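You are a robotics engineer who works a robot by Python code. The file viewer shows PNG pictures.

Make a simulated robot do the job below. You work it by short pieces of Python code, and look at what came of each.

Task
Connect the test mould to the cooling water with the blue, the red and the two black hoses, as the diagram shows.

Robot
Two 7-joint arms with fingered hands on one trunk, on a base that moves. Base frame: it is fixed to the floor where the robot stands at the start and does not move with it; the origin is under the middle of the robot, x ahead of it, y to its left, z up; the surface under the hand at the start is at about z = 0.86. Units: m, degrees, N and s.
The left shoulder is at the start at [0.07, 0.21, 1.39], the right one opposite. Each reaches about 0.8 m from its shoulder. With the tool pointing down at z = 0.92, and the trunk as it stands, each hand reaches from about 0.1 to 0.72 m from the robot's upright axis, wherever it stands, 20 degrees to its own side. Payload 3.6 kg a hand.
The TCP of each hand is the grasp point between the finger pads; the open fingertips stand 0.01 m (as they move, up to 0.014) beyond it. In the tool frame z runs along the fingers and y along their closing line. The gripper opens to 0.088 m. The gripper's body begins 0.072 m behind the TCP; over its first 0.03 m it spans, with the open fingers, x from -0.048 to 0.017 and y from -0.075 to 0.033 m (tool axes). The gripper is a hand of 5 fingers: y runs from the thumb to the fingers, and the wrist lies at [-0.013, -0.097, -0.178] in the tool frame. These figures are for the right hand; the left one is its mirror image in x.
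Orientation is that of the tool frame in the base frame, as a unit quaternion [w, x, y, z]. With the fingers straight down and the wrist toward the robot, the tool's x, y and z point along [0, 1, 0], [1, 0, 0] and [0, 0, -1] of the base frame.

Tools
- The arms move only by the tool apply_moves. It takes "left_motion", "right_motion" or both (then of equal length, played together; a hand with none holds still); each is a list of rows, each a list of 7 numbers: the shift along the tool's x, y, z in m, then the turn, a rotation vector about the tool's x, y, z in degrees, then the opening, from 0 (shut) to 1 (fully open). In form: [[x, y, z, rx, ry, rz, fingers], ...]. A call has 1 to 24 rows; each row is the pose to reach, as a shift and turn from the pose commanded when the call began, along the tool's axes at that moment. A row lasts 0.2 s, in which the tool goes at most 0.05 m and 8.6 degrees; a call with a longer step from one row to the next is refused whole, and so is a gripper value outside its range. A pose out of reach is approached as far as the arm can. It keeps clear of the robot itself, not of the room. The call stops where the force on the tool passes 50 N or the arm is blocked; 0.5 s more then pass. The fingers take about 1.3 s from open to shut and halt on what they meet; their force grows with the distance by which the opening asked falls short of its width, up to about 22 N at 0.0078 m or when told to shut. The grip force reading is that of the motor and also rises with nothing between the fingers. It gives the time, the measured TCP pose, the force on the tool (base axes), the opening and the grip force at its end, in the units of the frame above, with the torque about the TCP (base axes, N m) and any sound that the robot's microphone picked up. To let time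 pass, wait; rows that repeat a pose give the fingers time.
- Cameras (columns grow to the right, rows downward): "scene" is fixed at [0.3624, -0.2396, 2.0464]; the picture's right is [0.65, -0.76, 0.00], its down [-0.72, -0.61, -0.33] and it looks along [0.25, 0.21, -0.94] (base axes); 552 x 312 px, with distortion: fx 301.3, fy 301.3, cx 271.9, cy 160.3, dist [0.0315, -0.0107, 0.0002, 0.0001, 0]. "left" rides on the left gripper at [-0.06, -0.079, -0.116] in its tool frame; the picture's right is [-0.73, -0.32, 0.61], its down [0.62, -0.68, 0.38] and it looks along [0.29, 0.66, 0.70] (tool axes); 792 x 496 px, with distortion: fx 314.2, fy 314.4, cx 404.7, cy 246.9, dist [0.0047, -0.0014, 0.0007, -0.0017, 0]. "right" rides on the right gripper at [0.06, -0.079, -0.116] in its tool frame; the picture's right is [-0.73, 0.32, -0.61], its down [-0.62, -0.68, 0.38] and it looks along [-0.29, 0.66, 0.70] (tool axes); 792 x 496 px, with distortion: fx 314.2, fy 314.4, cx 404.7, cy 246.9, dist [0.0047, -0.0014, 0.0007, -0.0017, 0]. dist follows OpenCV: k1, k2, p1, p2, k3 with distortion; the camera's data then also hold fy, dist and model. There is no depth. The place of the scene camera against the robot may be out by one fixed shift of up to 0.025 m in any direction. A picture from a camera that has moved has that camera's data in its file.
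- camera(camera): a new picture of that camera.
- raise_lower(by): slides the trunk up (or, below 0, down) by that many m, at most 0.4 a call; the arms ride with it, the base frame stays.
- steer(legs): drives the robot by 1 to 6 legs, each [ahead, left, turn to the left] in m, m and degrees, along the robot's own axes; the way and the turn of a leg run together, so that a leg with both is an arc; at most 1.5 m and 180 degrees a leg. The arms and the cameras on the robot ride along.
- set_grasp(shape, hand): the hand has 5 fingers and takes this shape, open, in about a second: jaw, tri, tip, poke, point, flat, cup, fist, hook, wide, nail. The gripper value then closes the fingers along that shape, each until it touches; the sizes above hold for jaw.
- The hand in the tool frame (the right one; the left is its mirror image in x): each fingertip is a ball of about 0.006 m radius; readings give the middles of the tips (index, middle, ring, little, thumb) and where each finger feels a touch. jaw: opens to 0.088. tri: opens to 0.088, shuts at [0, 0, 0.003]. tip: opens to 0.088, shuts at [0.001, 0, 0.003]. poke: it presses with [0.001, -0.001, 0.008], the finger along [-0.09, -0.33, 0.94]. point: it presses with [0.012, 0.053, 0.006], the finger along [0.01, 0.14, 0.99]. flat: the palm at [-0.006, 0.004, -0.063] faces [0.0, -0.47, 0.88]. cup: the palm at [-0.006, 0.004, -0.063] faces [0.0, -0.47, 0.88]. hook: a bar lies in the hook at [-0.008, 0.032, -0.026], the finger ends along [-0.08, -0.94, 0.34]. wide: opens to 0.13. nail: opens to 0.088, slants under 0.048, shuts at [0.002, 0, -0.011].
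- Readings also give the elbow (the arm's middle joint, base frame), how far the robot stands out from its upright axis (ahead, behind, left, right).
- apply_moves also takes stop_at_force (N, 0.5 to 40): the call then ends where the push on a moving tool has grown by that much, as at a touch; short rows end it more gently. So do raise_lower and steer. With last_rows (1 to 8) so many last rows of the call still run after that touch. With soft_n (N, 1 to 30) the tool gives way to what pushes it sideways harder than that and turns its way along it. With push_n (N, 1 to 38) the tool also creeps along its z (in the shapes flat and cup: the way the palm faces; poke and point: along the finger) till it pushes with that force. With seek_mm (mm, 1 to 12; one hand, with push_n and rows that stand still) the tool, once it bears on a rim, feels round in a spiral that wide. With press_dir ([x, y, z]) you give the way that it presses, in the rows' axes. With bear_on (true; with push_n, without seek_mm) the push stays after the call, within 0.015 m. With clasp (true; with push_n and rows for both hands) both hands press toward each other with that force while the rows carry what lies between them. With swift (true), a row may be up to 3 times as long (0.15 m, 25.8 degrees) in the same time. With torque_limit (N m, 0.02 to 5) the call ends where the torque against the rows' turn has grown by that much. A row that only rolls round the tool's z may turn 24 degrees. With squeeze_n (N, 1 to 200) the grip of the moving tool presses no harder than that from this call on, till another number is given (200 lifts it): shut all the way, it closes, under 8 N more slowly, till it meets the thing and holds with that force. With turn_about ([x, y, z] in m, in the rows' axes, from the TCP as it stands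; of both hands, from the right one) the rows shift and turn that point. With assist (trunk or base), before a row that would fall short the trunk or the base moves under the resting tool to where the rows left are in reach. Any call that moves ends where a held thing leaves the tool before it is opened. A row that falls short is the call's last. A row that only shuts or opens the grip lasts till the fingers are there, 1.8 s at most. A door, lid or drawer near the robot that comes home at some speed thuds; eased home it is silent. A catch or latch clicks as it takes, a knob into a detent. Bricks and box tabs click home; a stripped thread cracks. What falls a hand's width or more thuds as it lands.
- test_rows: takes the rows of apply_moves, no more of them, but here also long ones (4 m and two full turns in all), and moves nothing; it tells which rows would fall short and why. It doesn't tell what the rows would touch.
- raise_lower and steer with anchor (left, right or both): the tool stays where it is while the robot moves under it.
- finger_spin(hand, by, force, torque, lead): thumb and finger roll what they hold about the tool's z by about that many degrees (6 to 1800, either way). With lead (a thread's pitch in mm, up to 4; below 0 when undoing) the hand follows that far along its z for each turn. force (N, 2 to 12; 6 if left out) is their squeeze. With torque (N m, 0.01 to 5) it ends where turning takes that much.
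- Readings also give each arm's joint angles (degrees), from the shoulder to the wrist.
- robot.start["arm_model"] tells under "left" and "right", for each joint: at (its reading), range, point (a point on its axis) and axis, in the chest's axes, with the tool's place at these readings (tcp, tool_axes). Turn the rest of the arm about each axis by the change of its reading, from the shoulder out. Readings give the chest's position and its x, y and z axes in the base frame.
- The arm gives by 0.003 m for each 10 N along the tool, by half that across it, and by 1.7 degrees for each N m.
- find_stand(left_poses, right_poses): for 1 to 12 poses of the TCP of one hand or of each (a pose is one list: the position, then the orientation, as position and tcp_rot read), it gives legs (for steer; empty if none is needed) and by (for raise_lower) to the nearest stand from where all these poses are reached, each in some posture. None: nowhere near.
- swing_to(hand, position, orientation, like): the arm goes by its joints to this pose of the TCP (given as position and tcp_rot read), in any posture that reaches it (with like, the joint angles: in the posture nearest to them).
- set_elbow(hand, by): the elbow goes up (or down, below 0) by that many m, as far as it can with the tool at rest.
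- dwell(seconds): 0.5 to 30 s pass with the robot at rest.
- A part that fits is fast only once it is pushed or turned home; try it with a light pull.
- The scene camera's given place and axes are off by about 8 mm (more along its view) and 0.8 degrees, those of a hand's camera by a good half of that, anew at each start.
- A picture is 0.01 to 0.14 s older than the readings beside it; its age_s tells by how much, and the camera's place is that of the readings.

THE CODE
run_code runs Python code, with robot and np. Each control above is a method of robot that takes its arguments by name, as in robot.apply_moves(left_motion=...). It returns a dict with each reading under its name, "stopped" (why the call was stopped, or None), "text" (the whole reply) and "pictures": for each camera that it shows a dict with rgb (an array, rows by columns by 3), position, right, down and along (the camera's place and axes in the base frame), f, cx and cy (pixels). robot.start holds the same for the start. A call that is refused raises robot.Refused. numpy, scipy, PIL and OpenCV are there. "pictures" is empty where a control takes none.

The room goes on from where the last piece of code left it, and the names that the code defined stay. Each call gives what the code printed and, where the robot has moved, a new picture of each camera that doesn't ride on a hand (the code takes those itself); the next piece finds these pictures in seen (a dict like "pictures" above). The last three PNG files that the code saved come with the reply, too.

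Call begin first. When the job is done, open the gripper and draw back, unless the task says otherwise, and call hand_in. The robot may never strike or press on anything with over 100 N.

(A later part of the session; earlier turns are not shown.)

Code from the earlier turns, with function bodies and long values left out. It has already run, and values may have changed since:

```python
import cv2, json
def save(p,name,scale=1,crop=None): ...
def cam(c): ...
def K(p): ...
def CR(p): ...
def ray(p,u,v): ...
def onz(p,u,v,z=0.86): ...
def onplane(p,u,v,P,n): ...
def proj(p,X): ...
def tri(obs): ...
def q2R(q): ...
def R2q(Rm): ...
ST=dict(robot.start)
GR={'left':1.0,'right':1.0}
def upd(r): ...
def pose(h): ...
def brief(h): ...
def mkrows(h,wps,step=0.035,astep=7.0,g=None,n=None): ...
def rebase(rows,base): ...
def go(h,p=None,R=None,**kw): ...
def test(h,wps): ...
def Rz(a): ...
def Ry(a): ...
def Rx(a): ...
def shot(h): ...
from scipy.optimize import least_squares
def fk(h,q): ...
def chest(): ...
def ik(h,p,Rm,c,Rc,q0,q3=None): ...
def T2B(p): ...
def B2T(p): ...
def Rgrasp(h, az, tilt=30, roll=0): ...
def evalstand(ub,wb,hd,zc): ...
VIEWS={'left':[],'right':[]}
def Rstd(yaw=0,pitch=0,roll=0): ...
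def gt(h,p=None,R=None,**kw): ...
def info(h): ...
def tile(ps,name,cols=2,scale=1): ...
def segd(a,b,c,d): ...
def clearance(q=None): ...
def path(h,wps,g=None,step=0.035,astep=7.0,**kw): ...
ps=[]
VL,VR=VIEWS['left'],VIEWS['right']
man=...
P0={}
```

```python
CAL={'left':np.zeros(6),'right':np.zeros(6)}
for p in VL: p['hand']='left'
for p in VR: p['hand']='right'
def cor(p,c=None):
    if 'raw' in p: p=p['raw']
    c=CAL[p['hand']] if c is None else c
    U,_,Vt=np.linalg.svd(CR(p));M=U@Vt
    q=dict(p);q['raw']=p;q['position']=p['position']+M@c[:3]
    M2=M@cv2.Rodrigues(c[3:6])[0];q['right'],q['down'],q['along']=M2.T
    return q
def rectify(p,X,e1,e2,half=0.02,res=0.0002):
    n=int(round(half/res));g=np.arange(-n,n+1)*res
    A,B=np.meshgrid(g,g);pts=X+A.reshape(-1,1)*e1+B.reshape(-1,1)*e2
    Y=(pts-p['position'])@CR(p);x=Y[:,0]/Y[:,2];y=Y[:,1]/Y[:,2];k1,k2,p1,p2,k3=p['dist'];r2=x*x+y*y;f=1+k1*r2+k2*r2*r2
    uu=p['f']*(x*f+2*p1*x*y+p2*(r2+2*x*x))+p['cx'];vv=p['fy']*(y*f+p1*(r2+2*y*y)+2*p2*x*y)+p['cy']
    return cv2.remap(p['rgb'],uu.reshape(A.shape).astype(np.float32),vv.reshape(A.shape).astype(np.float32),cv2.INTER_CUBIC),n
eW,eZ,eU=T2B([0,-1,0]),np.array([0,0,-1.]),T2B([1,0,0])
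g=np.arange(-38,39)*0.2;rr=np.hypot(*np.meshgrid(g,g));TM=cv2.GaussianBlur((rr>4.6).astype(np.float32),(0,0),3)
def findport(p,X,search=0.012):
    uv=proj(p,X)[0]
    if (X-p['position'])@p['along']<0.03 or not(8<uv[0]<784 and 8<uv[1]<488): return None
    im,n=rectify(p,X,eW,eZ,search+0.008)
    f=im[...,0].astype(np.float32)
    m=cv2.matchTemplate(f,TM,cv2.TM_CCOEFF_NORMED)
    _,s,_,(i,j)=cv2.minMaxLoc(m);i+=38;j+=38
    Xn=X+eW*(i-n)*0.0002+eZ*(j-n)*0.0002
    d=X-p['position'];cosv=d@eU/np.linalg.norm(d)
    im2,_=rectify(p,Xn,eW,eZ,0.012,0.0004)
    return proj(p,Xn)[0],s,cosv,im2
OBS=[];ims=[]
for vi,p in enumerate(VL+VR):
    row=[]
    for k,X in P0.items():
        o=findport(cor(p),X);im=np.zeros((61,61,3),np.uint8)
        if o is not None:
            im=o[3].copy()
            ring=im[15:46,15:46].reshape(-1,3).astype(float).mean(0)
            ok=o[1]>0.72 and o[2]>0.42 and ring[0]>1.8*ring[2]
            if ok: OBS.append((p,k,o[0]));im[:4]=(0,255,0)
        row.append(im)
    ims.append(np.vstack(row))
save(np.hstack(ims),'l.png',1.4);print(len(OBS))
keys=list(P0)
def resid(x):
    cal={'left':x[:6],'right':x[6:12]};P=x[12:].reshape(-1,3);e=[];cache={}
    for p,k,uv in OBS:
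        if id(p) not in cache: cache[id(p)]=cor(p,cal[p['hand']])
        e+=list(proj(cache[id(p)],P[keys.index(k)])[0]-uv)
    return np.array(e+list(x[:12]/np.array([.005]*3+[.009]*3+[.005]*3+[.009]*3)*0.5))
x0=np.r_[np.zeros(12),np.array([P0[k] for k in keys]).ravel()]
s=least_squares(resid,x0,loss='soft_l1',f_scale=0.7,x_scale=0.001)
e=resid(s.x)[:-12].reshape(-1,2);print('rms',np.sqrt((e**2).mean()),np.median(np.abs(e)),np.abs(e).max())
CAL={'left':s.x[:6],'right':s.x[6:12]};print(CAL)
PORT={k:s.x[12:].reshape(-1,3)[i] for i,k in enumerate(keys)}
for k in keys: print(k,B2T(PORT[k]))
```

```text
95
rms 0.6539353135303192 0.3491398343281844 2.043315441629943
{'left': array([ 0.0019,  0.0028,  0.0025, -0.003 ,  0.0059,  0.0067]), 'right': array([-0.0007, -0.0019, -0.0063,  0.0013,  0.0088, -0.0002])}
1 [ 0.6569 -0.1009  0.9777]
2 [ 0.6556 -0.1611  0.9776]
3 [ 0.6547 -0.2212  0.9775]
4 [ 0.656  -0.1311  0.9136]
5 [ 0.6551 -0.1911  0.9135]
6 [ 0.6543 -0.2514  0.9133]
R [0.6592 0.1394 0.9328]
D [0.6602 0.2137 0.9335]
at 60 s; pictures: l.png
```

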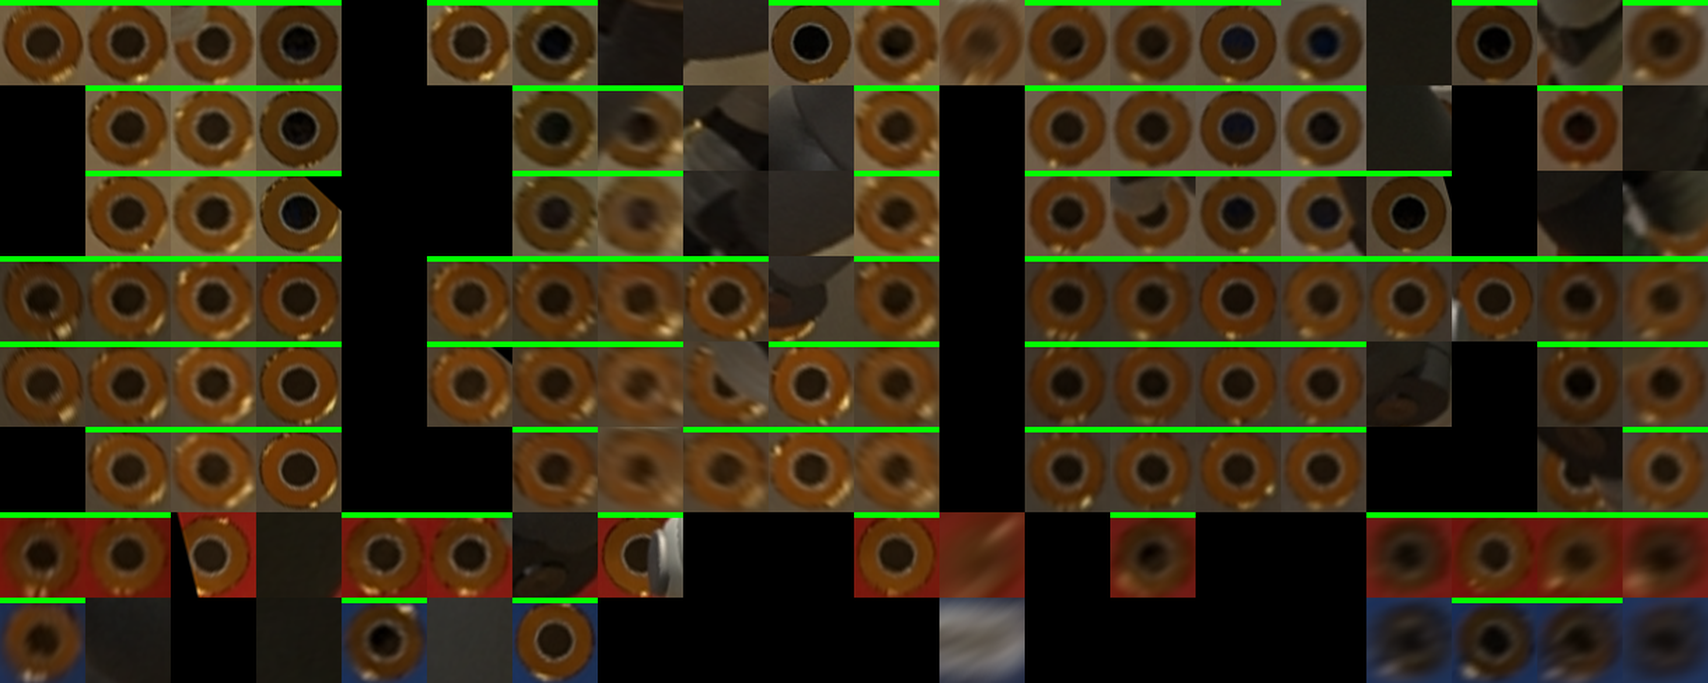

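```python
OBS=[o for o in OBS if not ((o[0] is VR[2] and o[1]=='3') or (o[0] is VL[8] and o[1]=='5') or (o[0] is VR[7] and o[1]=='6') or (o[0] is VL[7] and o[1]=='R'))]
s=least_squares(resid,s.x,loss='soft_l1',f_scale=0.7,x_scale=0.001)
CAL={'left':s.x[:6],'right':s.x[6:12]};PORT={k:s.x[12:].reshape(-1,3)[i] for i,k in enumerate(keys)}
print(CAL);print({k:B2T(v) for k,v in PORT.items()})
def plan(p,c,half=0.06,res=0.00025,grid=0.01):
    # plan view in the table frame: up = +u, right = -w
    im,n=rectify(cor(p),T2B(c),eW,-eU,half,res);im=im.copy()
    ov=im.copy()
    for w in np.arange(np.ceil((c[1]-half)/grid),np.floor((c[1]+half)/grid)+1)*grid:
        x=int(round(n-(w-c[1])/res));cv2.line(ov,(x,0),(x,2*n),(0,255,255),1)
        if round(w/grid)%2==0: cv2.putText(im,'%d'%round(w*1000),(x+1,12),0,0.38,(255,255,255),1);cv2.putText(ov,'%d'%round(w*1000),(x+1,12),0,0.38,(255,255,255),1)
    for u in np.arange(np.ceil((c[0]-half)/grid),np.floor((c[0]+half)/grid)+1)*grid:
        y=int(round(n-(u-c[0])/res));cv2.line(ov,(0,y),(2*n,y),(0,255,255),1)
        if round(u/grid)%2==0: cv2.putText(im,'%d'%round(u*1000),(1,y-2),0,0.38,(255,255,255),1);cv2.putText(ov,'%d'%round(u*1000),(1,y-2),0,0.38,(255,255,255),1)
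    return cv2.addWeighted(im,0.75,ov,0.25,0)
for nm,o in dict(blk1tip=[(VL[5],699,346),(VL[6],757,107),(VL[7],650,54),(VR[6],128,35),(VR[7],162,34)],redtip=[(VL[9],652,345),(VL[3],609,331),(VR[6],206,341),(VR[7],251,203)],blk2R=[(VR[5],38,311),(VR[3],195,466),(VR[7],144,388),(VR[2],180,403)]).items():
    X,e=tri([(cor(p),u,v) for p,u,v in o]);print(nm,B2T(X),e)
print('mould base corner',[B2T(x) for x in tri([(cor(VL[3]),516,264),(cor(VR[3]),46,136),(cor(VL[5]),507,164)])[:1]])
tile([plan(VL[5],[0.47,0.07,0.869]),plan(VL[6],[0.47,0.07,0.869]),plan(VR[6],[0.47,0.07,0.869]),plan(VL[9],[0.54,-0.09,0.869]),plan(VR[6],[0.54,-0.09,0.869]),plan(VR[7],[0.54,-0.09,0.869])],'l.png',3)
```

```text
{'left': array([ 0.002 ,  0.0027,  0.0024, -0.0032,  0.0056,  0.0066]), 'right': array([-0.0006, -0.0017, -0.0063,  0.0015,  0.0085,  0.0002])}
{'1': array([ 0.657 , -0.101 ,  0.9778]), '2': array([ 0.6557, -0.1612,  0.9776]), '3': array([ 0.6547, -0.2213,  0.9776]), '4': array([ 0.6561, -0.1311,  0.9137]), '5': array([ 0.6552, -0.1911,  0.9135]), '6': array([ 0.6543, -0.2515,  0.9134]), 'R': array([0.6593, 0.1393, 0.933 ]), 'D': array([0.6603, 0.2137, 0.9335])}
blk1tip [0.4357 0.0445 0.869 ] [0.0006 0.0007 0.0016 0.001  0.0019]
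redtip [ 0.5386 -0.0789  0.8667] [0.0014 0.0006 0.0009 0.0006]
blk2R [ 0.4892 -0.2441  0.8722] [0.0007 0.0017 0.0017 0.0022]
mould base corner [array([ 0.659 , -0.043 ,  0.8618])]
at 60 s; pictures: l.png
```

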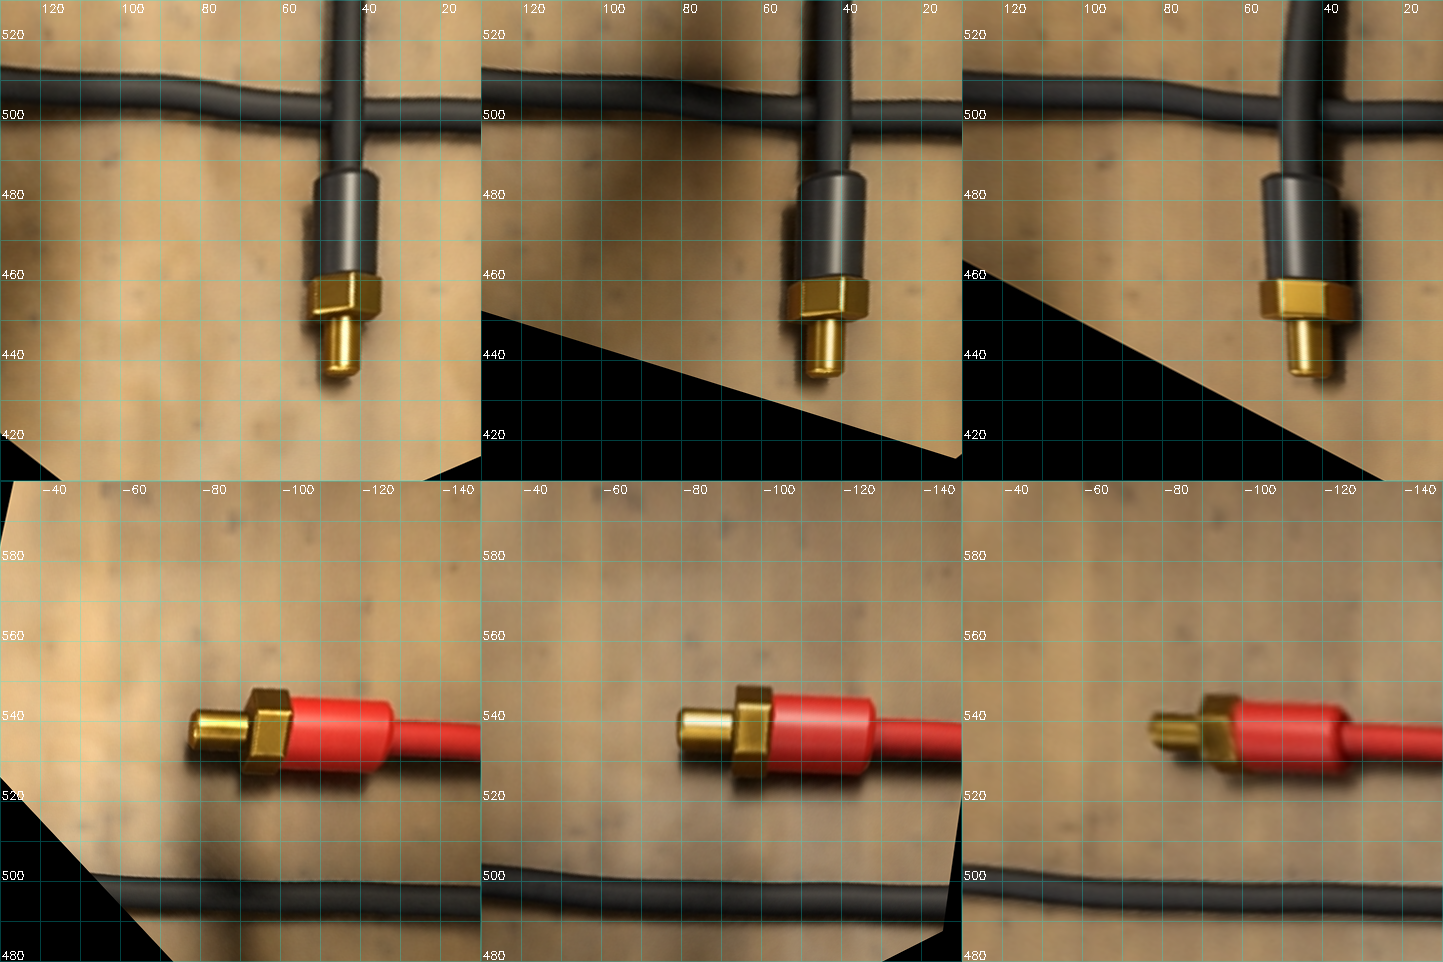

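```python
def grip(h,g,n=1,**kw):
    GR[h]=g;return upd(robot.apply_moves(**{h+'_motion':[[0,0,0,0,0,0,g]]*n},**kw))
gt('right',[0.55,-0.10,1.03],Rgrasp('right',0,35))
gt('left',[0.54,0.06,1.03],Rgrasp('left',5,30))
ps=[]
for sh in ['tri','tip','jaw']:
    upd(robot.set_grasp(shape=sh,hand='right'));print(sh,'open',ST['right_fingertips'])
    grip('right',0.4);print(ST['right_grip_width'],ST['right_fingertips'])
    grip('right',0.16);print(ST['right_grip_width'],ST['right_fingertips'])
    ps+=[shot('left'),shot('right')]
tile(ps,'l.png')
```

```text
right T [ 0.5475 -0.1003  1.0306] elb [ 0.34 -0.46  1.22] F [-0.   0.3  0.4] w 0.0876 gf 0.1 j [54, 26, -83, 98, 35, -40, -20]
left T [0.54   0.0584 1.0313] elb [0.19 0.28 1.19] F [ 0.8  0.5 -1.4] w 0.0874 gf 0.0 j [18, 47, -30, 105, 68, -52, -71]
tri open [[0.0059, 0.0491, 0.0025], [-0.0064, 0.0496, 0.0029], [-0.0207, -0.0054, -0.0403], [-0.0309, -0.0075, -0.0467], [0.0001, -0.0496, 0.0016]]
0.0346 [[0.0069, 0.0233, 0.0027], [-0.0068, 0.0225, 0.0023], [-0.0215, -0.0066, -0.0478], [-0.0304, -0.0073, -0.0513], [0.0001, -0.0236, 0.0021]]
0.0127 [[0.0073, 0.0116, 0.0034], [-0.0069, 0.0115, 0.003], [-0.0213, -0.0057, -0.0461], [-0.0304, -0.0073, -0.0513], [-0.0003, -0.0143, 0.0013]]
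tip open [[0.0001, 0.0458, 0.0027], [-0.0075, -0.0037, -0.0358], [-0.0213, -0.0057, -0.0461], [-0.0304, -0.0073, -0.0513], [0.0002, -0.0498, 0.0013]]
0.0359 [[0.0019, 0.0229, 0.0027], [-0.0068, -0.0026, -0.0391], [-0.0213, -0.0057, -0.0461], [-0.0296, -0.007, -0.0514], [-0.0007, -0.0236, 0.0019]]
0.0118 [[-0.0001, 0.0132, 0.0038], [-0.0072, -0.0037, -0.04], [-0.0205, -0.0065, -0.0469], [-0.0309, -0.0068, -0.0515], [-0.0007, -0.0134, 0.0015]]
jaw open [[0.0031, 0.0483, 0.0038], [-0.0084, 0.0468, 0.0054], [-0.0231, 0.0434, 0.0011], [-0.0375, 0.0385, -0.0107], [0.0003, -0.0492, 0.0009]]
0.0344 [[0.0056, 0.0238, 0.0031], [-0.0097, 0.0235, 0.0031], [-0.0224, 0.0246, 0.001], [-0.0361, 0.026, -0.0097], [-0.0002, -0.0247, 0.0024]]
0.0126 [[0.0052, 0.0136, 0.0031], [-0.0093, 0.0138, 0.0044], [-0.0227, 0.0127, 0.0004], [-0.0355, 0.0151, -0.0095], [0.0008, -0.013, 0.0032]]
at 81 s; pictures: scene, l.png
```

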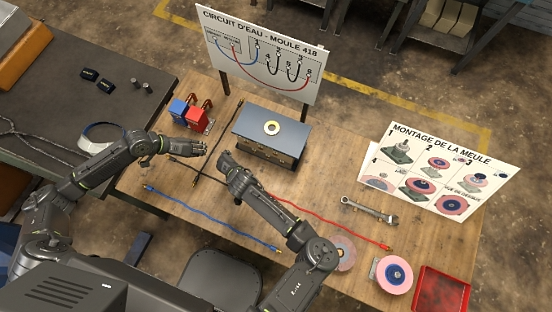

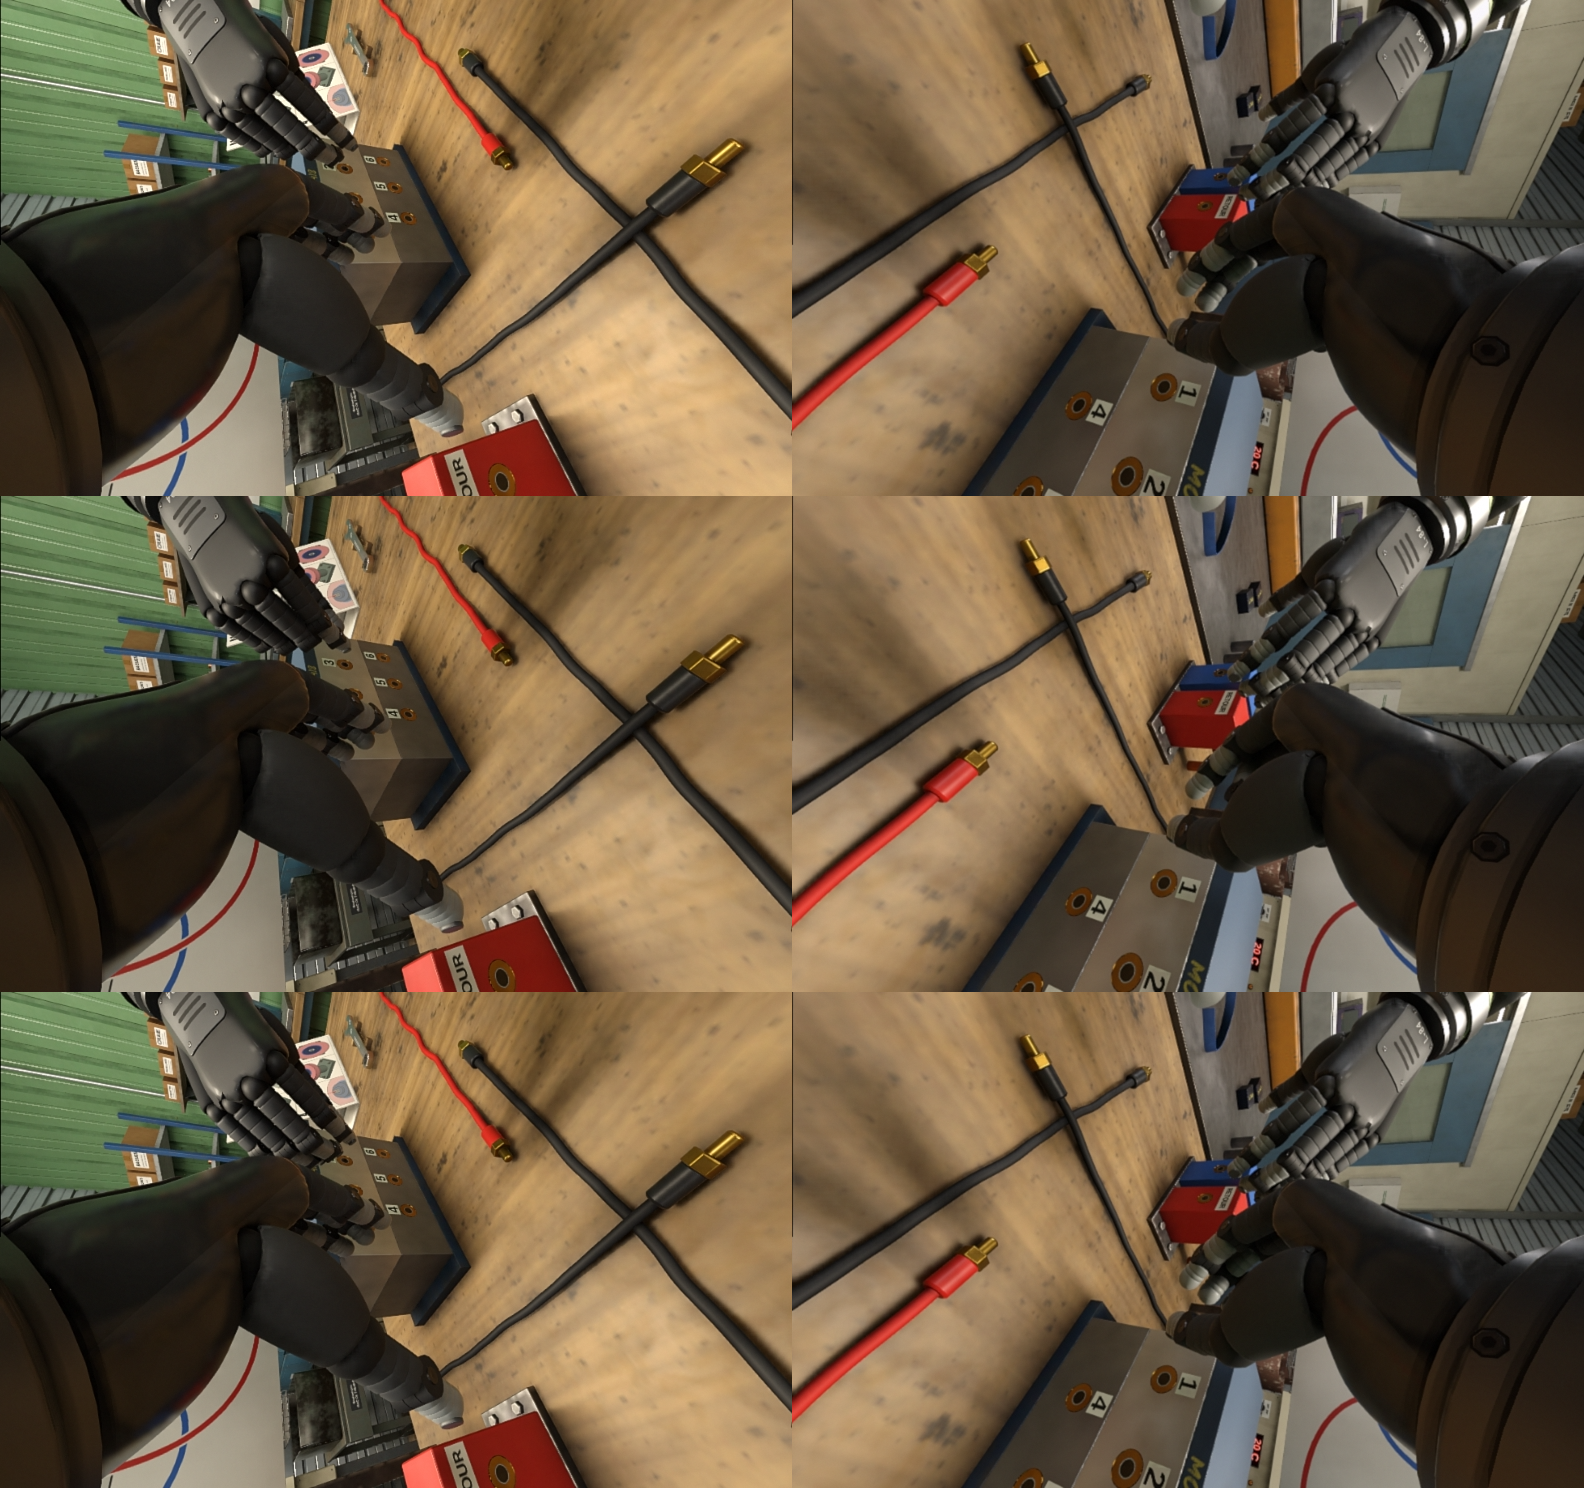

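```python
def side(p,c,half=0.06,res=0.00025,grid=0.01,flip=1):
    # side view in the table frame: right = +u (flip 1), up = +z
    im,n=rectify(cor(p),T2B(c),eU*flip,eZ,half,res);im=im.copy();ov=im.copy()
    for u in np.arange(np.ceil((c[0]-half)/grid),np.floor((c[0]+half)/grid)+1)*grid:
        x=int(round(n+flip*(u-c[0])/res));cv2.line(ov,(x,0),(x,2*n),(0,255,255),1)
        if round(u/grid)%2==0:
            for I in (im,ov): cv2.putText(I,'%d'%round(u*1000),(x+1,12),0,0.38,(255,255,255),1)
    for z in np.arange(np.ceil((c[2]-half)/grid),np.floor((c[2]+half)/grid)+1)*grid:
        y=int(round(n-(z-c[2])/res));cv2.line(ov,(0,y),(2*n,y),(0,255,255),1)
        if round(z/grid)%2==0:
            for I in (im,ov): cv2.putText(I,'%d'%round(z*1000),(1,y-2),0,0.38,(255,255,255),1)
    return cv2.addWeighted(im,0.8,ov,0.2,0)
def gam(a,g=0.6): return (255*(a/255.)**g).astype(np.uint8)
c=B2T(pose('right')[0]);print(c)
tile([gam(side(ps[0],c+[-0.01,0.015,0.03],0.07,0.0002)),gam(side(ps[4],c+[-0.01,0.015,0.03],0.07,0.0002))],'l.png')
for nm,o in dict(topfrontL=[(VL[3],405,147),(VL[1],459,152)],topL=[(VL[0],862/1.5,112/1.5),(VL[3],410,151)],top2=[(VL[0],862/1.5,93/1.5),(VL[3],404,131)],manitop=[(VL[0],608/1.5,385/1.5),(VR[6],487,130)]).items():
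    X,e=tri([(cor(p),u,v) for p,u,v in o]);print(nm,B2T(X),e)
```

```text
[ 0.5476 -0.0994  1.0319]
topfrontL [ 0.682  -0.0354  1.0196] [0.0021 0.0021]
topL [ 0.6556 -0.0401  1.0188] [0.0023 0.0023]
top2 [ 0.655  -0.0447  1.0317] [0.0058 0.0058]
manitop [0.648  0.164  0.9893] [0.0024 0.0024]
at 81 s; pictures: l.png
```

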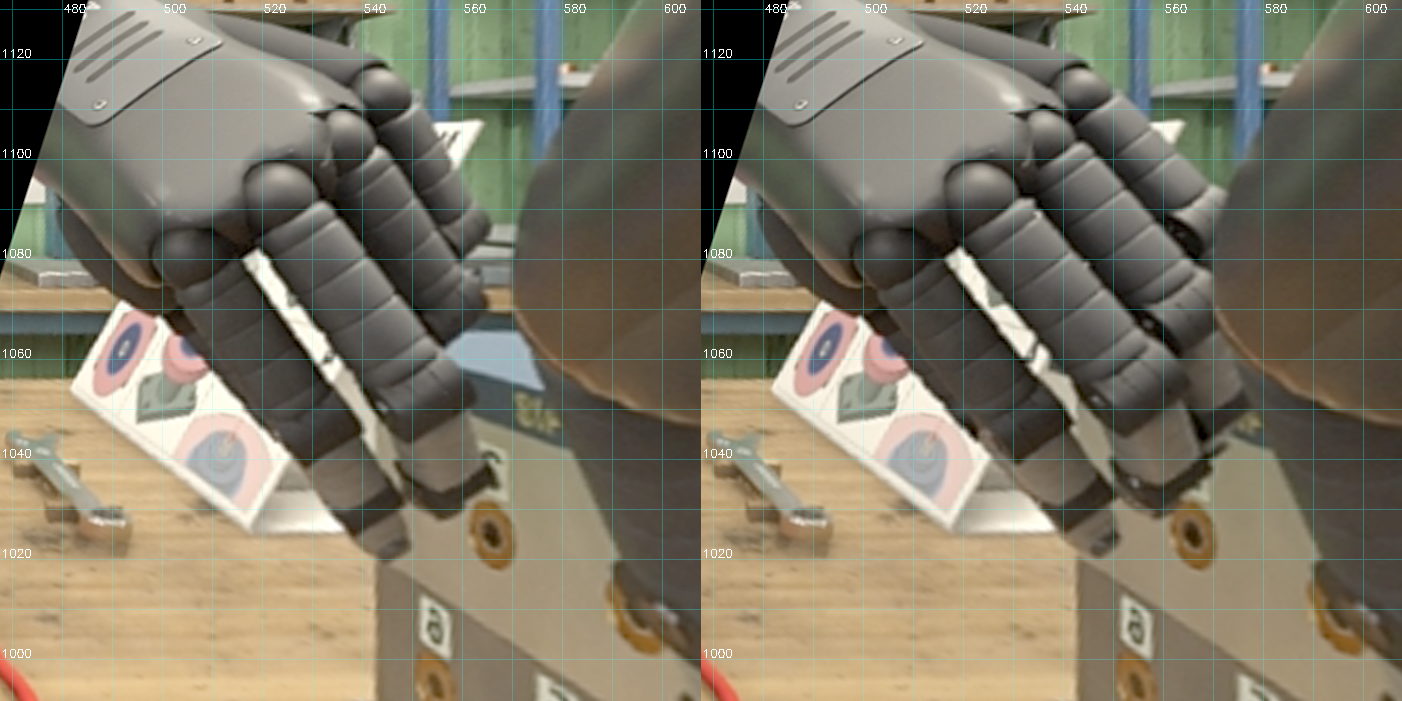

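```python
gt('right',[0.52,-0.40,1.08],Rgrasp('right',-40,30))
for h in ['left','right']:
    upd(robot.set_grasp(shape='tri',hand=h));grip(h,0.45)
def tcp_for(ball,Rm): return B2T(T2B(ball)-Rm@np.array([0,0,0.003]))
Rm=Rgrasp('left',-2,12)
tg=tcp_for([0.470,0.0435,0.8705],Rm)
gt('left',tg+[0,0,0.05],Rm)
p=shot('left');save(p,'l.png',1.5)
q=cor(p);print(proj(q,T2B([[0.436,0.0445,0.869],[0.487,0.043,0.869]][0]))*1.5,proj(q,T2B([0.487,0.043,0.869]))*1.5)
print(ST['left_fingertips'])
```

```text
right T [ 0.5207 -0.4023  1.0771] elb [ 0.2  -0.63  1.3 ] F [-0.6 -0.7 -0.2] w 0.0134 gf 0.1 j [42, 69, -66, 122, 30, -46, 9]
left T [0.4692 0.0439 0.9232] elb [0.18 0.25 1.16] F [-0.   0.5  0.2] w 0.0396 gf 0.1 j [15, 42, -36, 92, 76, -59, -80]
[[776.8482 412.8907]] [[683.2447 496.886 ]]
[[-0.0074, 0.0268, 0.0034], [0.0076, 0.0261, 0.0032], [0.0209, -0.0053, -0.0464], [0.0312, -0.0064, -0.0518], [-0.0002, -0.0255, 0.002]]
at 93 s; pictures: scene, l.png
```

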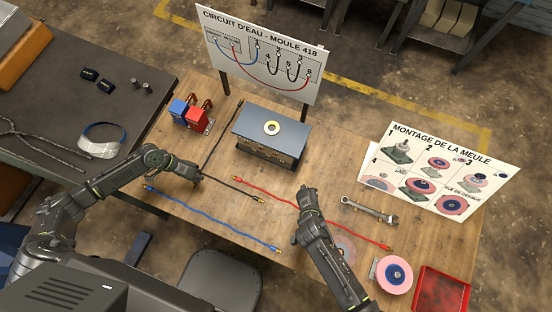

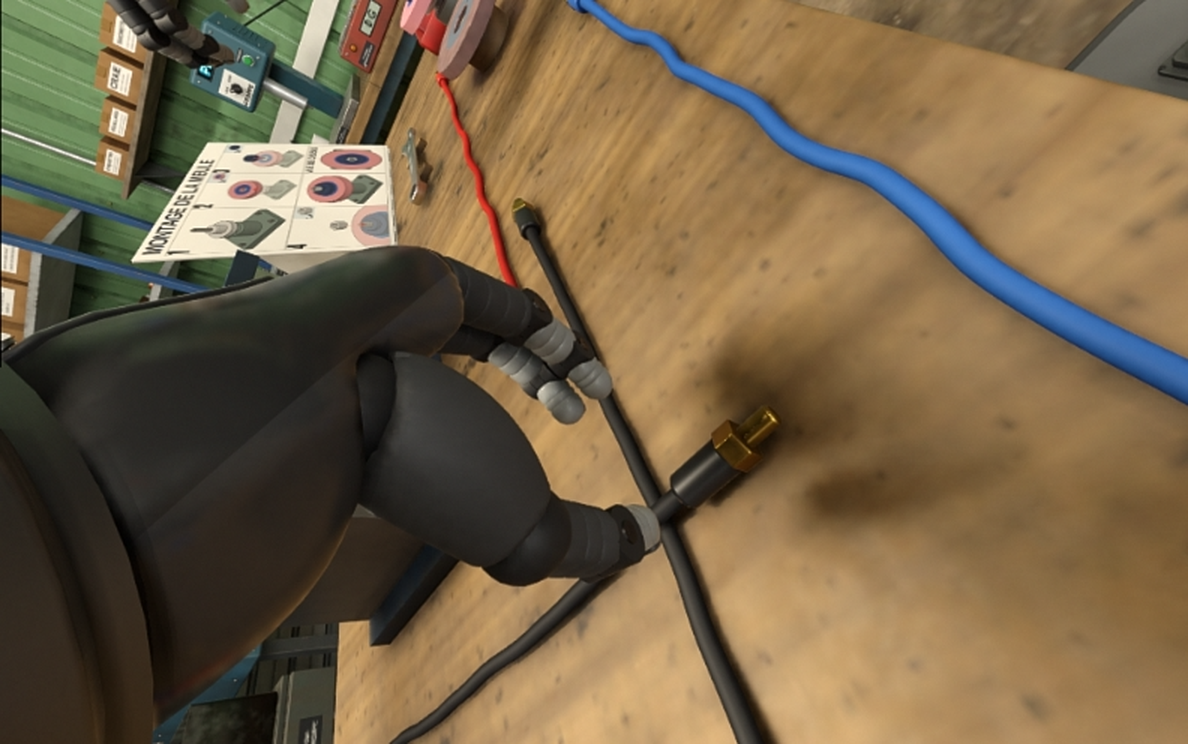

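```python
tg=tcp_for([0.472,0.0438,0.8705],Rm)
gt('left',tg+[0,0,0.012],Rm)
r=gt('left',tg+[0,0,-0.005],Rm,step=0.002,stop_at_force=2.5)
print(r['text'][-900:])
p,Rl=pose('left');print([B2T(p+Rl@np.array(f)) for f in ST['left_fingertips']])
```

```text
left T [0.473  0.0438 0.8854] elb [0.19 0.24 1.15] F [-0.3 -0.5 -0.5] w 0.0396 gf 0.0 j [15, 38, -37, 84, 77, -56, -87]
STOPPED stopped in row 9 (left hand): the force on the tool changed by as much as was asked; the commanded pose now lies on the row's line, as far along as the tool got
off by 0.0043
left T [0.4713 0.0426 0.8725] elb [0.19 0.23 1.15] F [-1.4 -0.1  2. ] w 0.0391 gf 0.1 j [15, 37, -37, 81, 77, -55, -89]
0.051]
right_force: [0.2, 0.0, 0.0]
right_ft_torque: [-0.04, 0.04, 0.01]
right_grip_width: 0.0383
right_grip_force: 0.1
right_shape: tri
right_fingertips: [[0.0082, 0.0257, 0.003], [-0.0066, 0.0246, 0.0028], [-0.0206, -0.0061, -0.0472], [-0.0313, -0.0065, -0.0521], [-0.0001, -0.026, 0.0025]]
right_joint angles: [42.0, 69.3, -65.7, 122.4, 29.9, -46.0, 8.7]
right_elbow: [0.3734, -0.5506, 1.2993]
left joints allow a turn about the tool's z of: [180.0, -90.0]
trunk travel left (down, up): [-0.924, 0.016]
robot x, y, heading: [0.0704, -0.1315, 16.7]
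stands out: [0.527, 0.267, 0.457, 0.559]
chest position: [0.0739, -0.1319, 1.3877]
chest axes: [[0.9566, 0.2912, -0.0023], [-0.2912, 0.9567, 0.0003], [0.0023, 0.0004, 1.0]]
stops so far: 1
stopped in row 9 (left hand): the force on the tool changed by as much as was asked; the commanded pose now lies on the row's line, as far along as the tool got
[array([0.4649, 0.0183, 0.8673]), array([0.4786, 0.0162, 0.871 ]), array([0.4821, 0.0476, 0.9223]), array([0.4911, 0.0484, 0.9297]), array([0.4723, 0.068 , 0.8705])]
at 97 s; pictures: scene
```

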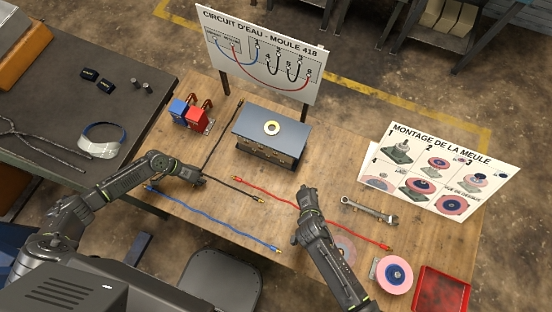

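```python
def rel(h,d,n=None,g=None,step=0.02,**kw):
    p,Rm=pose(h);d=T2B(d);n=n or max(1,int(np.ceil(np.linalg.norm(d)/step)))
    if g is not None: GR[h]=g
    rows=[[float(x) for x in Rm.T@d*(i+1)/n]+[0,0,0,GR[h]] for i in range(n)]
    r=upd(robot.apply_moves(**{h+'_motion':rows},**kw))
    if r['stopped']: print('STOPPED',r['stopped'])
    return r
def extra(r=None):
    r=r or ST
    for l in r['text'].split('\n'):
        if not any(l.startswith(k) for k in ['t:','left_position','left_tcp','left_force','left_ft','left_grip','left_shape','left_fingertips','left_joint','left_elbow','right_position','right_tcp','right_force','right_ft','right_grip','right_shape','right_fingertips','right_joint','right_elbow','trunk','robot x','stands','chest','stops so','left joints','right joints']): print('  >',l)
rel('left',[0,0.0007,0.001])
grip('left',0.0);info('left');extra();print(ST['left_fingertips'])
rel('left',[-0.01,0,0.04],step=0.01);info('left');extra()
save(shot('left'),'l.png',1.5)
```

```text
left T [0.4706 0.0442 0.8729] elb [0.18 0.24 1.15] F [0.2 0.4 0.9] w 0.01 gf 22.0 j [15, 37, -37, 81, 77, -55, -89]
  > left_mean force: [0.09, -0.27, 0.27]
  > left_touch: [[-0.0033, 0.0061, 0.0031], [0.0102, 0.0046, 0.0033], -, -, [-0.0003, -0.0097, 0.003]]
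  > right_mean force: [-0.13, -0.04, -0.11]
[[-0.0022, 0.0091, 0.0032], [0.0101, 0.007, 0.0016], [0.0213, -0.0059, -0.049], [0.0299, -0.0067, -0.0545], [-0.0011, -0.0143, 0.0026]]
left T [0.4602 0.0445 0.9129] elb [0.18 0.26 1.16] F [-0.4 -0.7 -0.3] w 0.0019 gf 15.5 j [13, 42, -36, 92, 76, -58, -81]
  > left_touch: [[-0.0039, 0.0051, 0.0041], [0.0038, 0.0049, 0.0028], -, -, [0.0001, -0.0106, 0.004]]
at 101 s; pictures: scene, l.png
```

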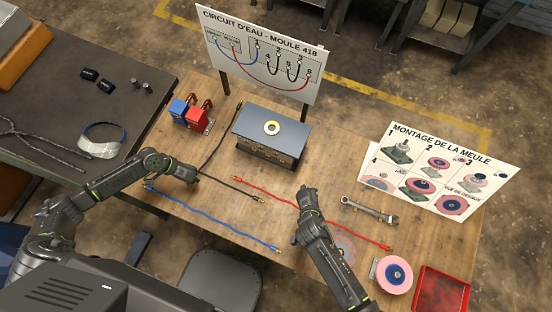

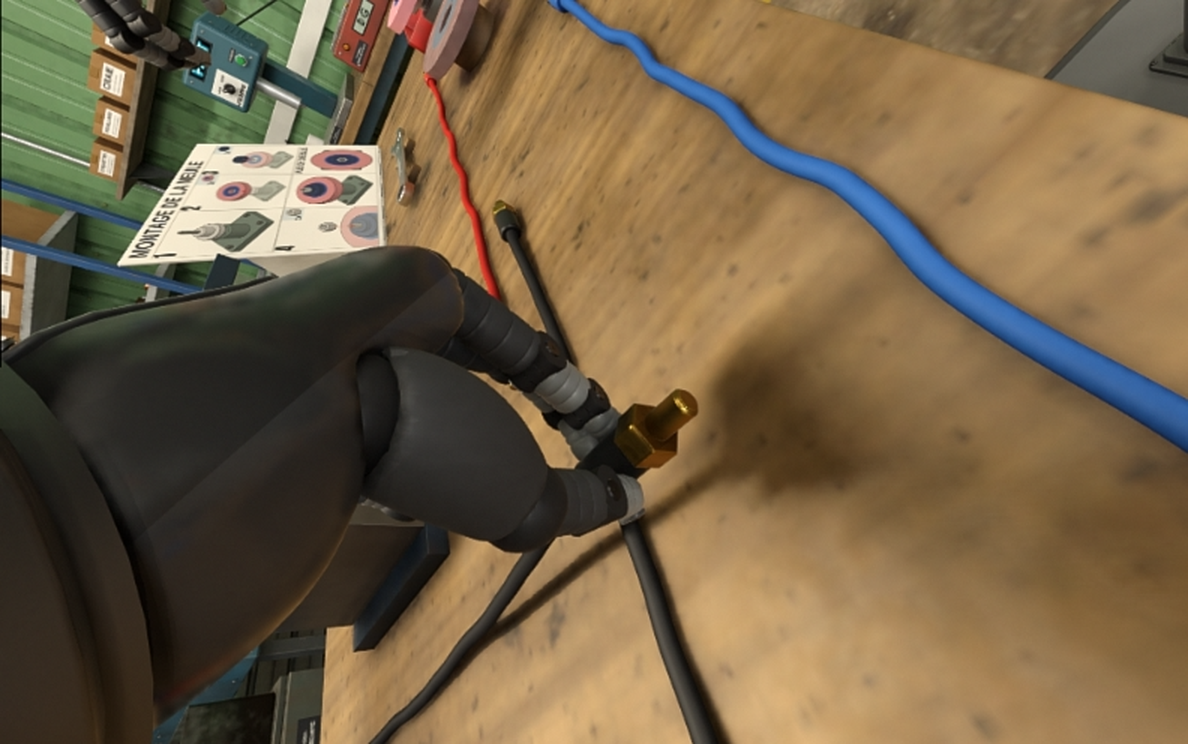

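```python
print(ST['left_fingertips'])
gt('right',[0.50,-0.10,0.95],Rgrasp('right',15,20))
p=shot('right');save(p,'r.png',1.5)
c=B2T(pose('left')[0]);save(gam(side(p,c,0.05,0.00015)),'s.png')
info('left');print(ST['left_fingertips'])
```

```text
[[-0.0051, 0.0072, 0.0033], [0.0048, 0.0067, 0.0036], [0.0214, -0.0044, -0.0548], [0.0308, -0.0046, -0.059], [0.0016, -0.0145, 0.0025]]
STOPPED stopped in row 6 (left hand): the held thing left the tool; the commanded pose is now the measured one
off by 0.218
right T [ 0.513  -0.3005  1.0345] elb [ 0.24 -0.6   1.25] F [-0.1 -0.3 -0.1] w 0.0383 gf 0.0 j [44, 56, -72, 116, 37, -43, -8]
left T [0.4607 0.0431 0.9134] elb [0.18 0.26 1.16] F [ 0.2 -0.4  0.3] w 0.0 gf 19.4 j [13, 42, -36, 92, 76, -57, -81]
[[-0.0062, -0.001, 0.0022], [0.0089, -0.0002, 0.001], [0.0214, -0.0044, -0.0548], [0.0308, -0.0046, -0.059], [0.0009, -0.0006, -0.0009]]
at 103 s; pictures: scene, r.png, s.png
```

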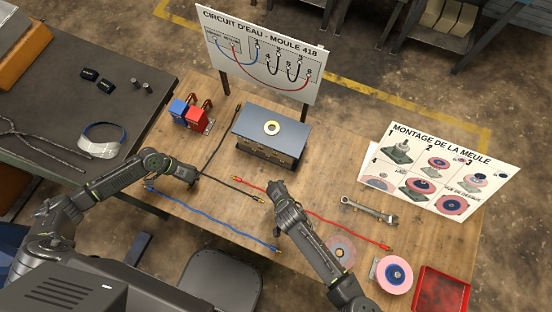

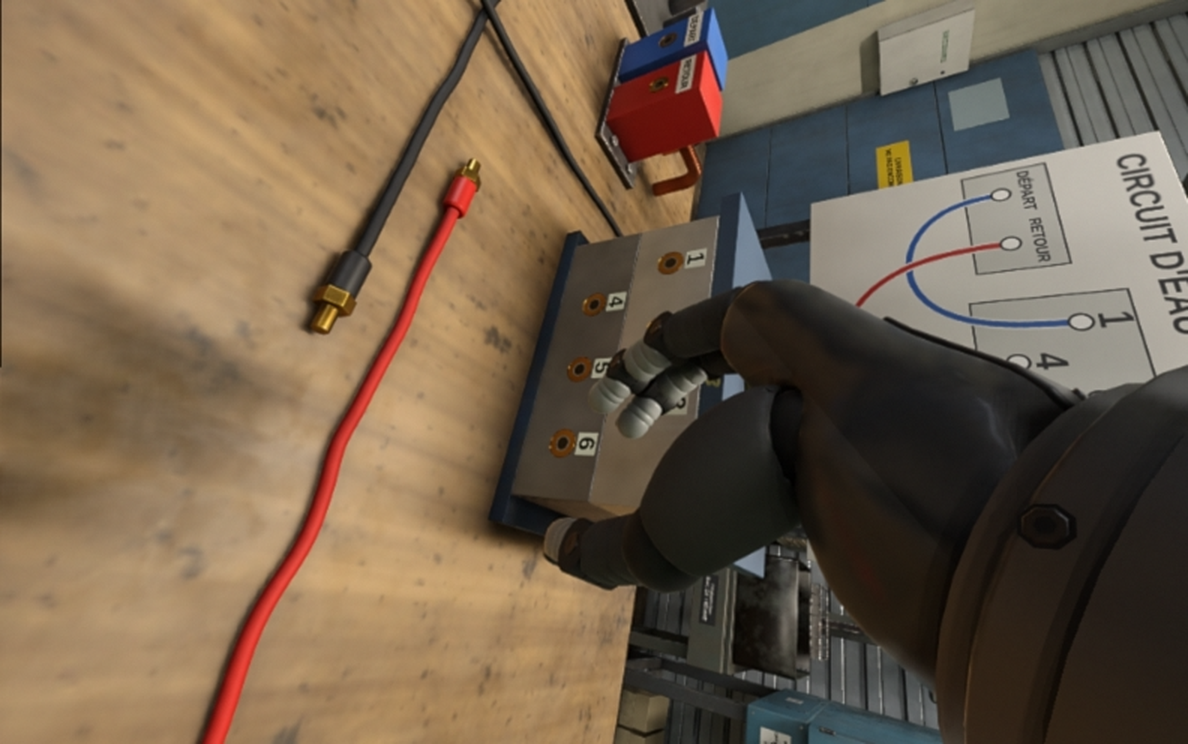

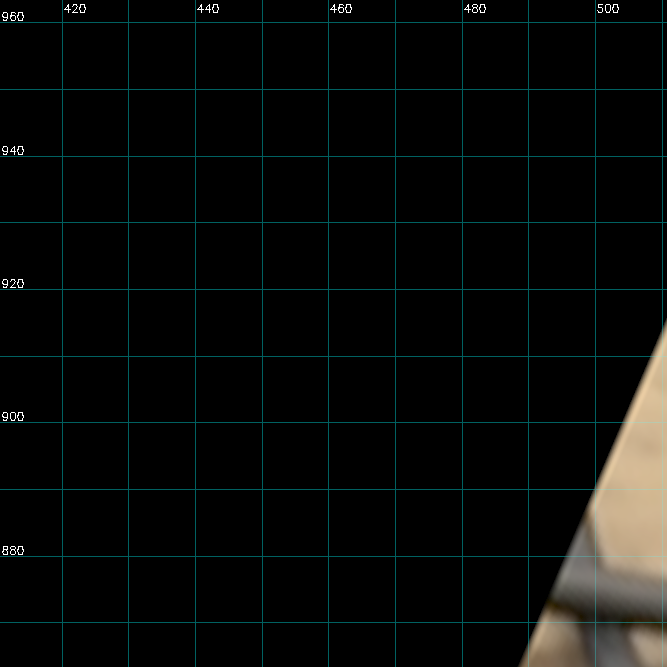

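```python
grip('left',0.45)
gt('left',[0.47,0.044,0.925],Rgrasp('left',0,30))
p=shot('left');save(p,'l.png',1.5)
save(plan(p,[0.46,0.045,0.869]),'s.png',1.5)
```

```text
left T [0.4688 0.0443 0.9255] elb [0.14 0.27 1.16] F [ 0.4 -0.2 -0.2] w 0.0386 gf 0.1 j [4, 45, -32, 101, 69, -40, -86]
at 106 s; pictures: scene, l.png, s.png
```

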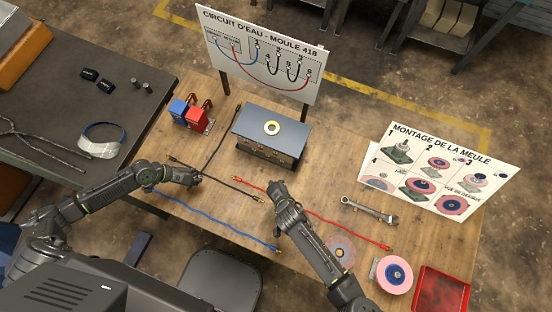

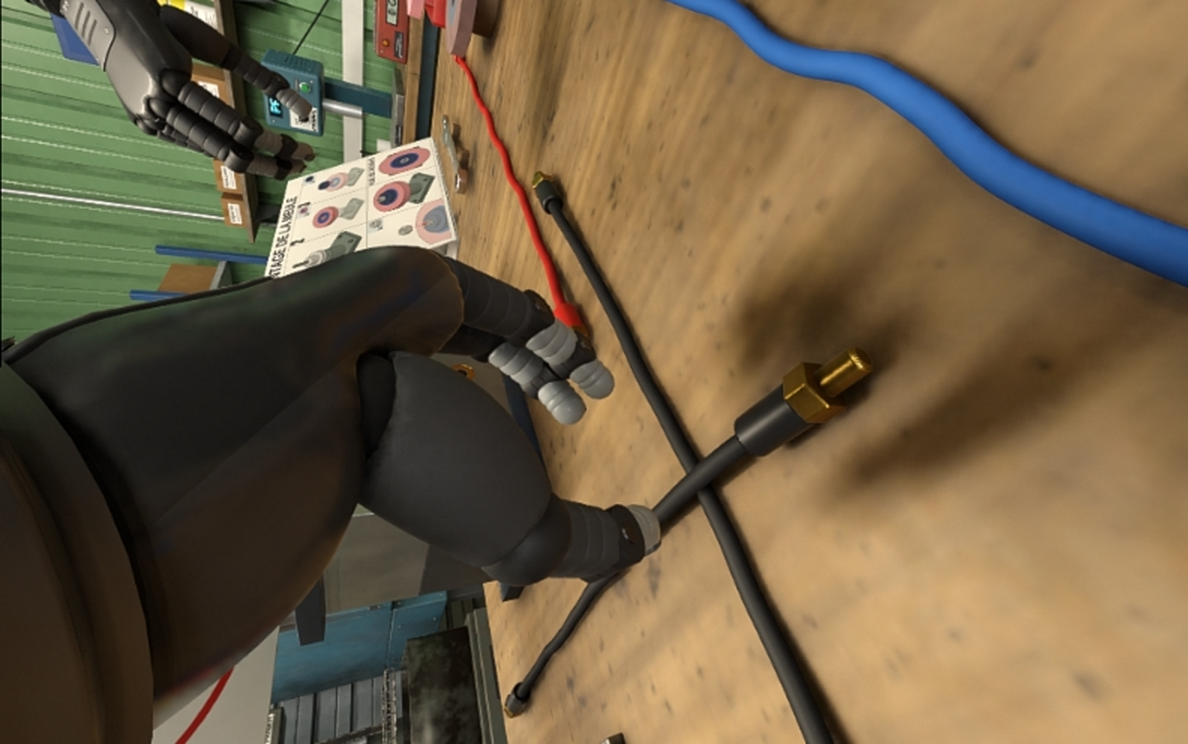

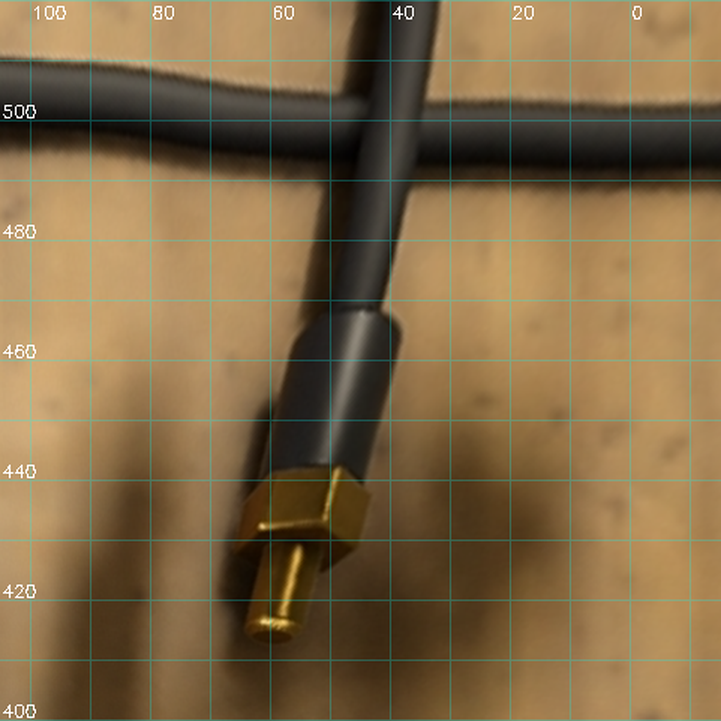

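```python
def touch(h):
    for l in ST['text'].split('\n'):
        if l.startswith(h+'_touch'): print('   ',l)
    print('    tips',[np.round(np.array(ST[h+'_fingertips'][i])*1000,1).tolist() for i in (0,1,4)],'w',ST[h+'_grip_width'],'gf',ST[h+'_grip_force'])
def down_to_table(h,ball,Rm,back=0.0005):
    tg=tcp_for(ball,Rm)
    gt(h,tg+[0,0,0.012],Rm)
    go(h,T2B(tg+[0,0,-0.004]),Rm,step=0.002,stop_at_force=2.0)
    p,Rl=pose(h);print('balls',[B2T(p+Rl@np.array(ST[h+'_fingertips'][i])).round(4).tolist() for i in (0,1,4)])
    rel(h,[0,0,back])
gt('right',[0.47,-0.09,0.94],Rgrasp('right',15,15))
Rm=Rgrasp('left',-14.5,30)
down_to_table('left',[0.453,0.0503,0.871],Rm)
grip('left',0.0,squeeze_n=8);touch('left')
ps=[shot('left'),shot('right')]
rel('left',[0,0,0.015],step=0.005);touch('left')
ps+=[shot('left'),shot('right')]
for i in range(2):
    upd(robot.dwell(seconds=3));touch('left')
ps+=[shot('left'),shot('right')]
tile(ps,'l.png')
```

```text
right T [ 0.4687 -0.0925  0.9387] elb [ 0.33 -0.44  1.21] F [-0.2 -0.9 -1. ] w 0.0383 gf 0.1 j [52, 22, -89, 86, 73, -38, -53]
left T [0.452  0.0496 0.8857] elb [0.15 0.26 1.16] F [-0.2 -0.1 -0.2] w 0.0386 gf 0.0 j [6, 44, -35, 90, 87, -46, -115]
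STOPPED stopped in row 9 (left hand): the force on the tool changed by as much as was asked; the commanded pose now lies on the row's line, as far along as the tool got
off by 0.0048
balls [[0.4411, 0.0279, 0.8674], [0.4528, 0.0253, 0.8749], [0.4595, 0.0769, 0.8723]]
    left_touch: [[-0.0082, 0.0059, 0.0054], [0.0052, 0.0052, 0.0044], -, -, [-0.0009, -0.0111, 0.0034]]
    tips [[-8.3, 8.0, 3.8], [7.7, 8.9, 2.8], [0.0, -14.9, 3.1]] w 0.0085 gf 6.0
    left_touch: [[-0.007, 0.0046, 0.0025], [0.0062, 0.0049, 0.0051], -, -, [-0.0005, -0.0101, 0.0021]]
    tips [[-7.0, 9.6, 4.0], [7.7, 8.9, 2.8], [0.0, -14.9, 3.1]] w 0.0093 gf 5.5
    left_touch: [[-0.007, 0.0047, 0.0029], [0.0058, 0.0051, 0.0044], -, -, [-0.0011, -0.0101, 0.0029]]
    tips [[-7.0, 9.6, 4.0], [7.7, 8.9, 2.8], [0.0, -14.9, 3.1]] w 0.0093 gf 5.9
    left_touch: [[-0.0071, 0.0051, 0.0032], [0.006, 0.0046, 0.0054], -, -, [-0.0016, -0.0102, 0.0027]]
    tips [[-7.0, 9.6, 4.0], [7.7, 8.9, 2.8], [0.0, -14.9, 3.1]] w 0.0093 gf 5.5
at 121 s; pictures: scene, l.png
```

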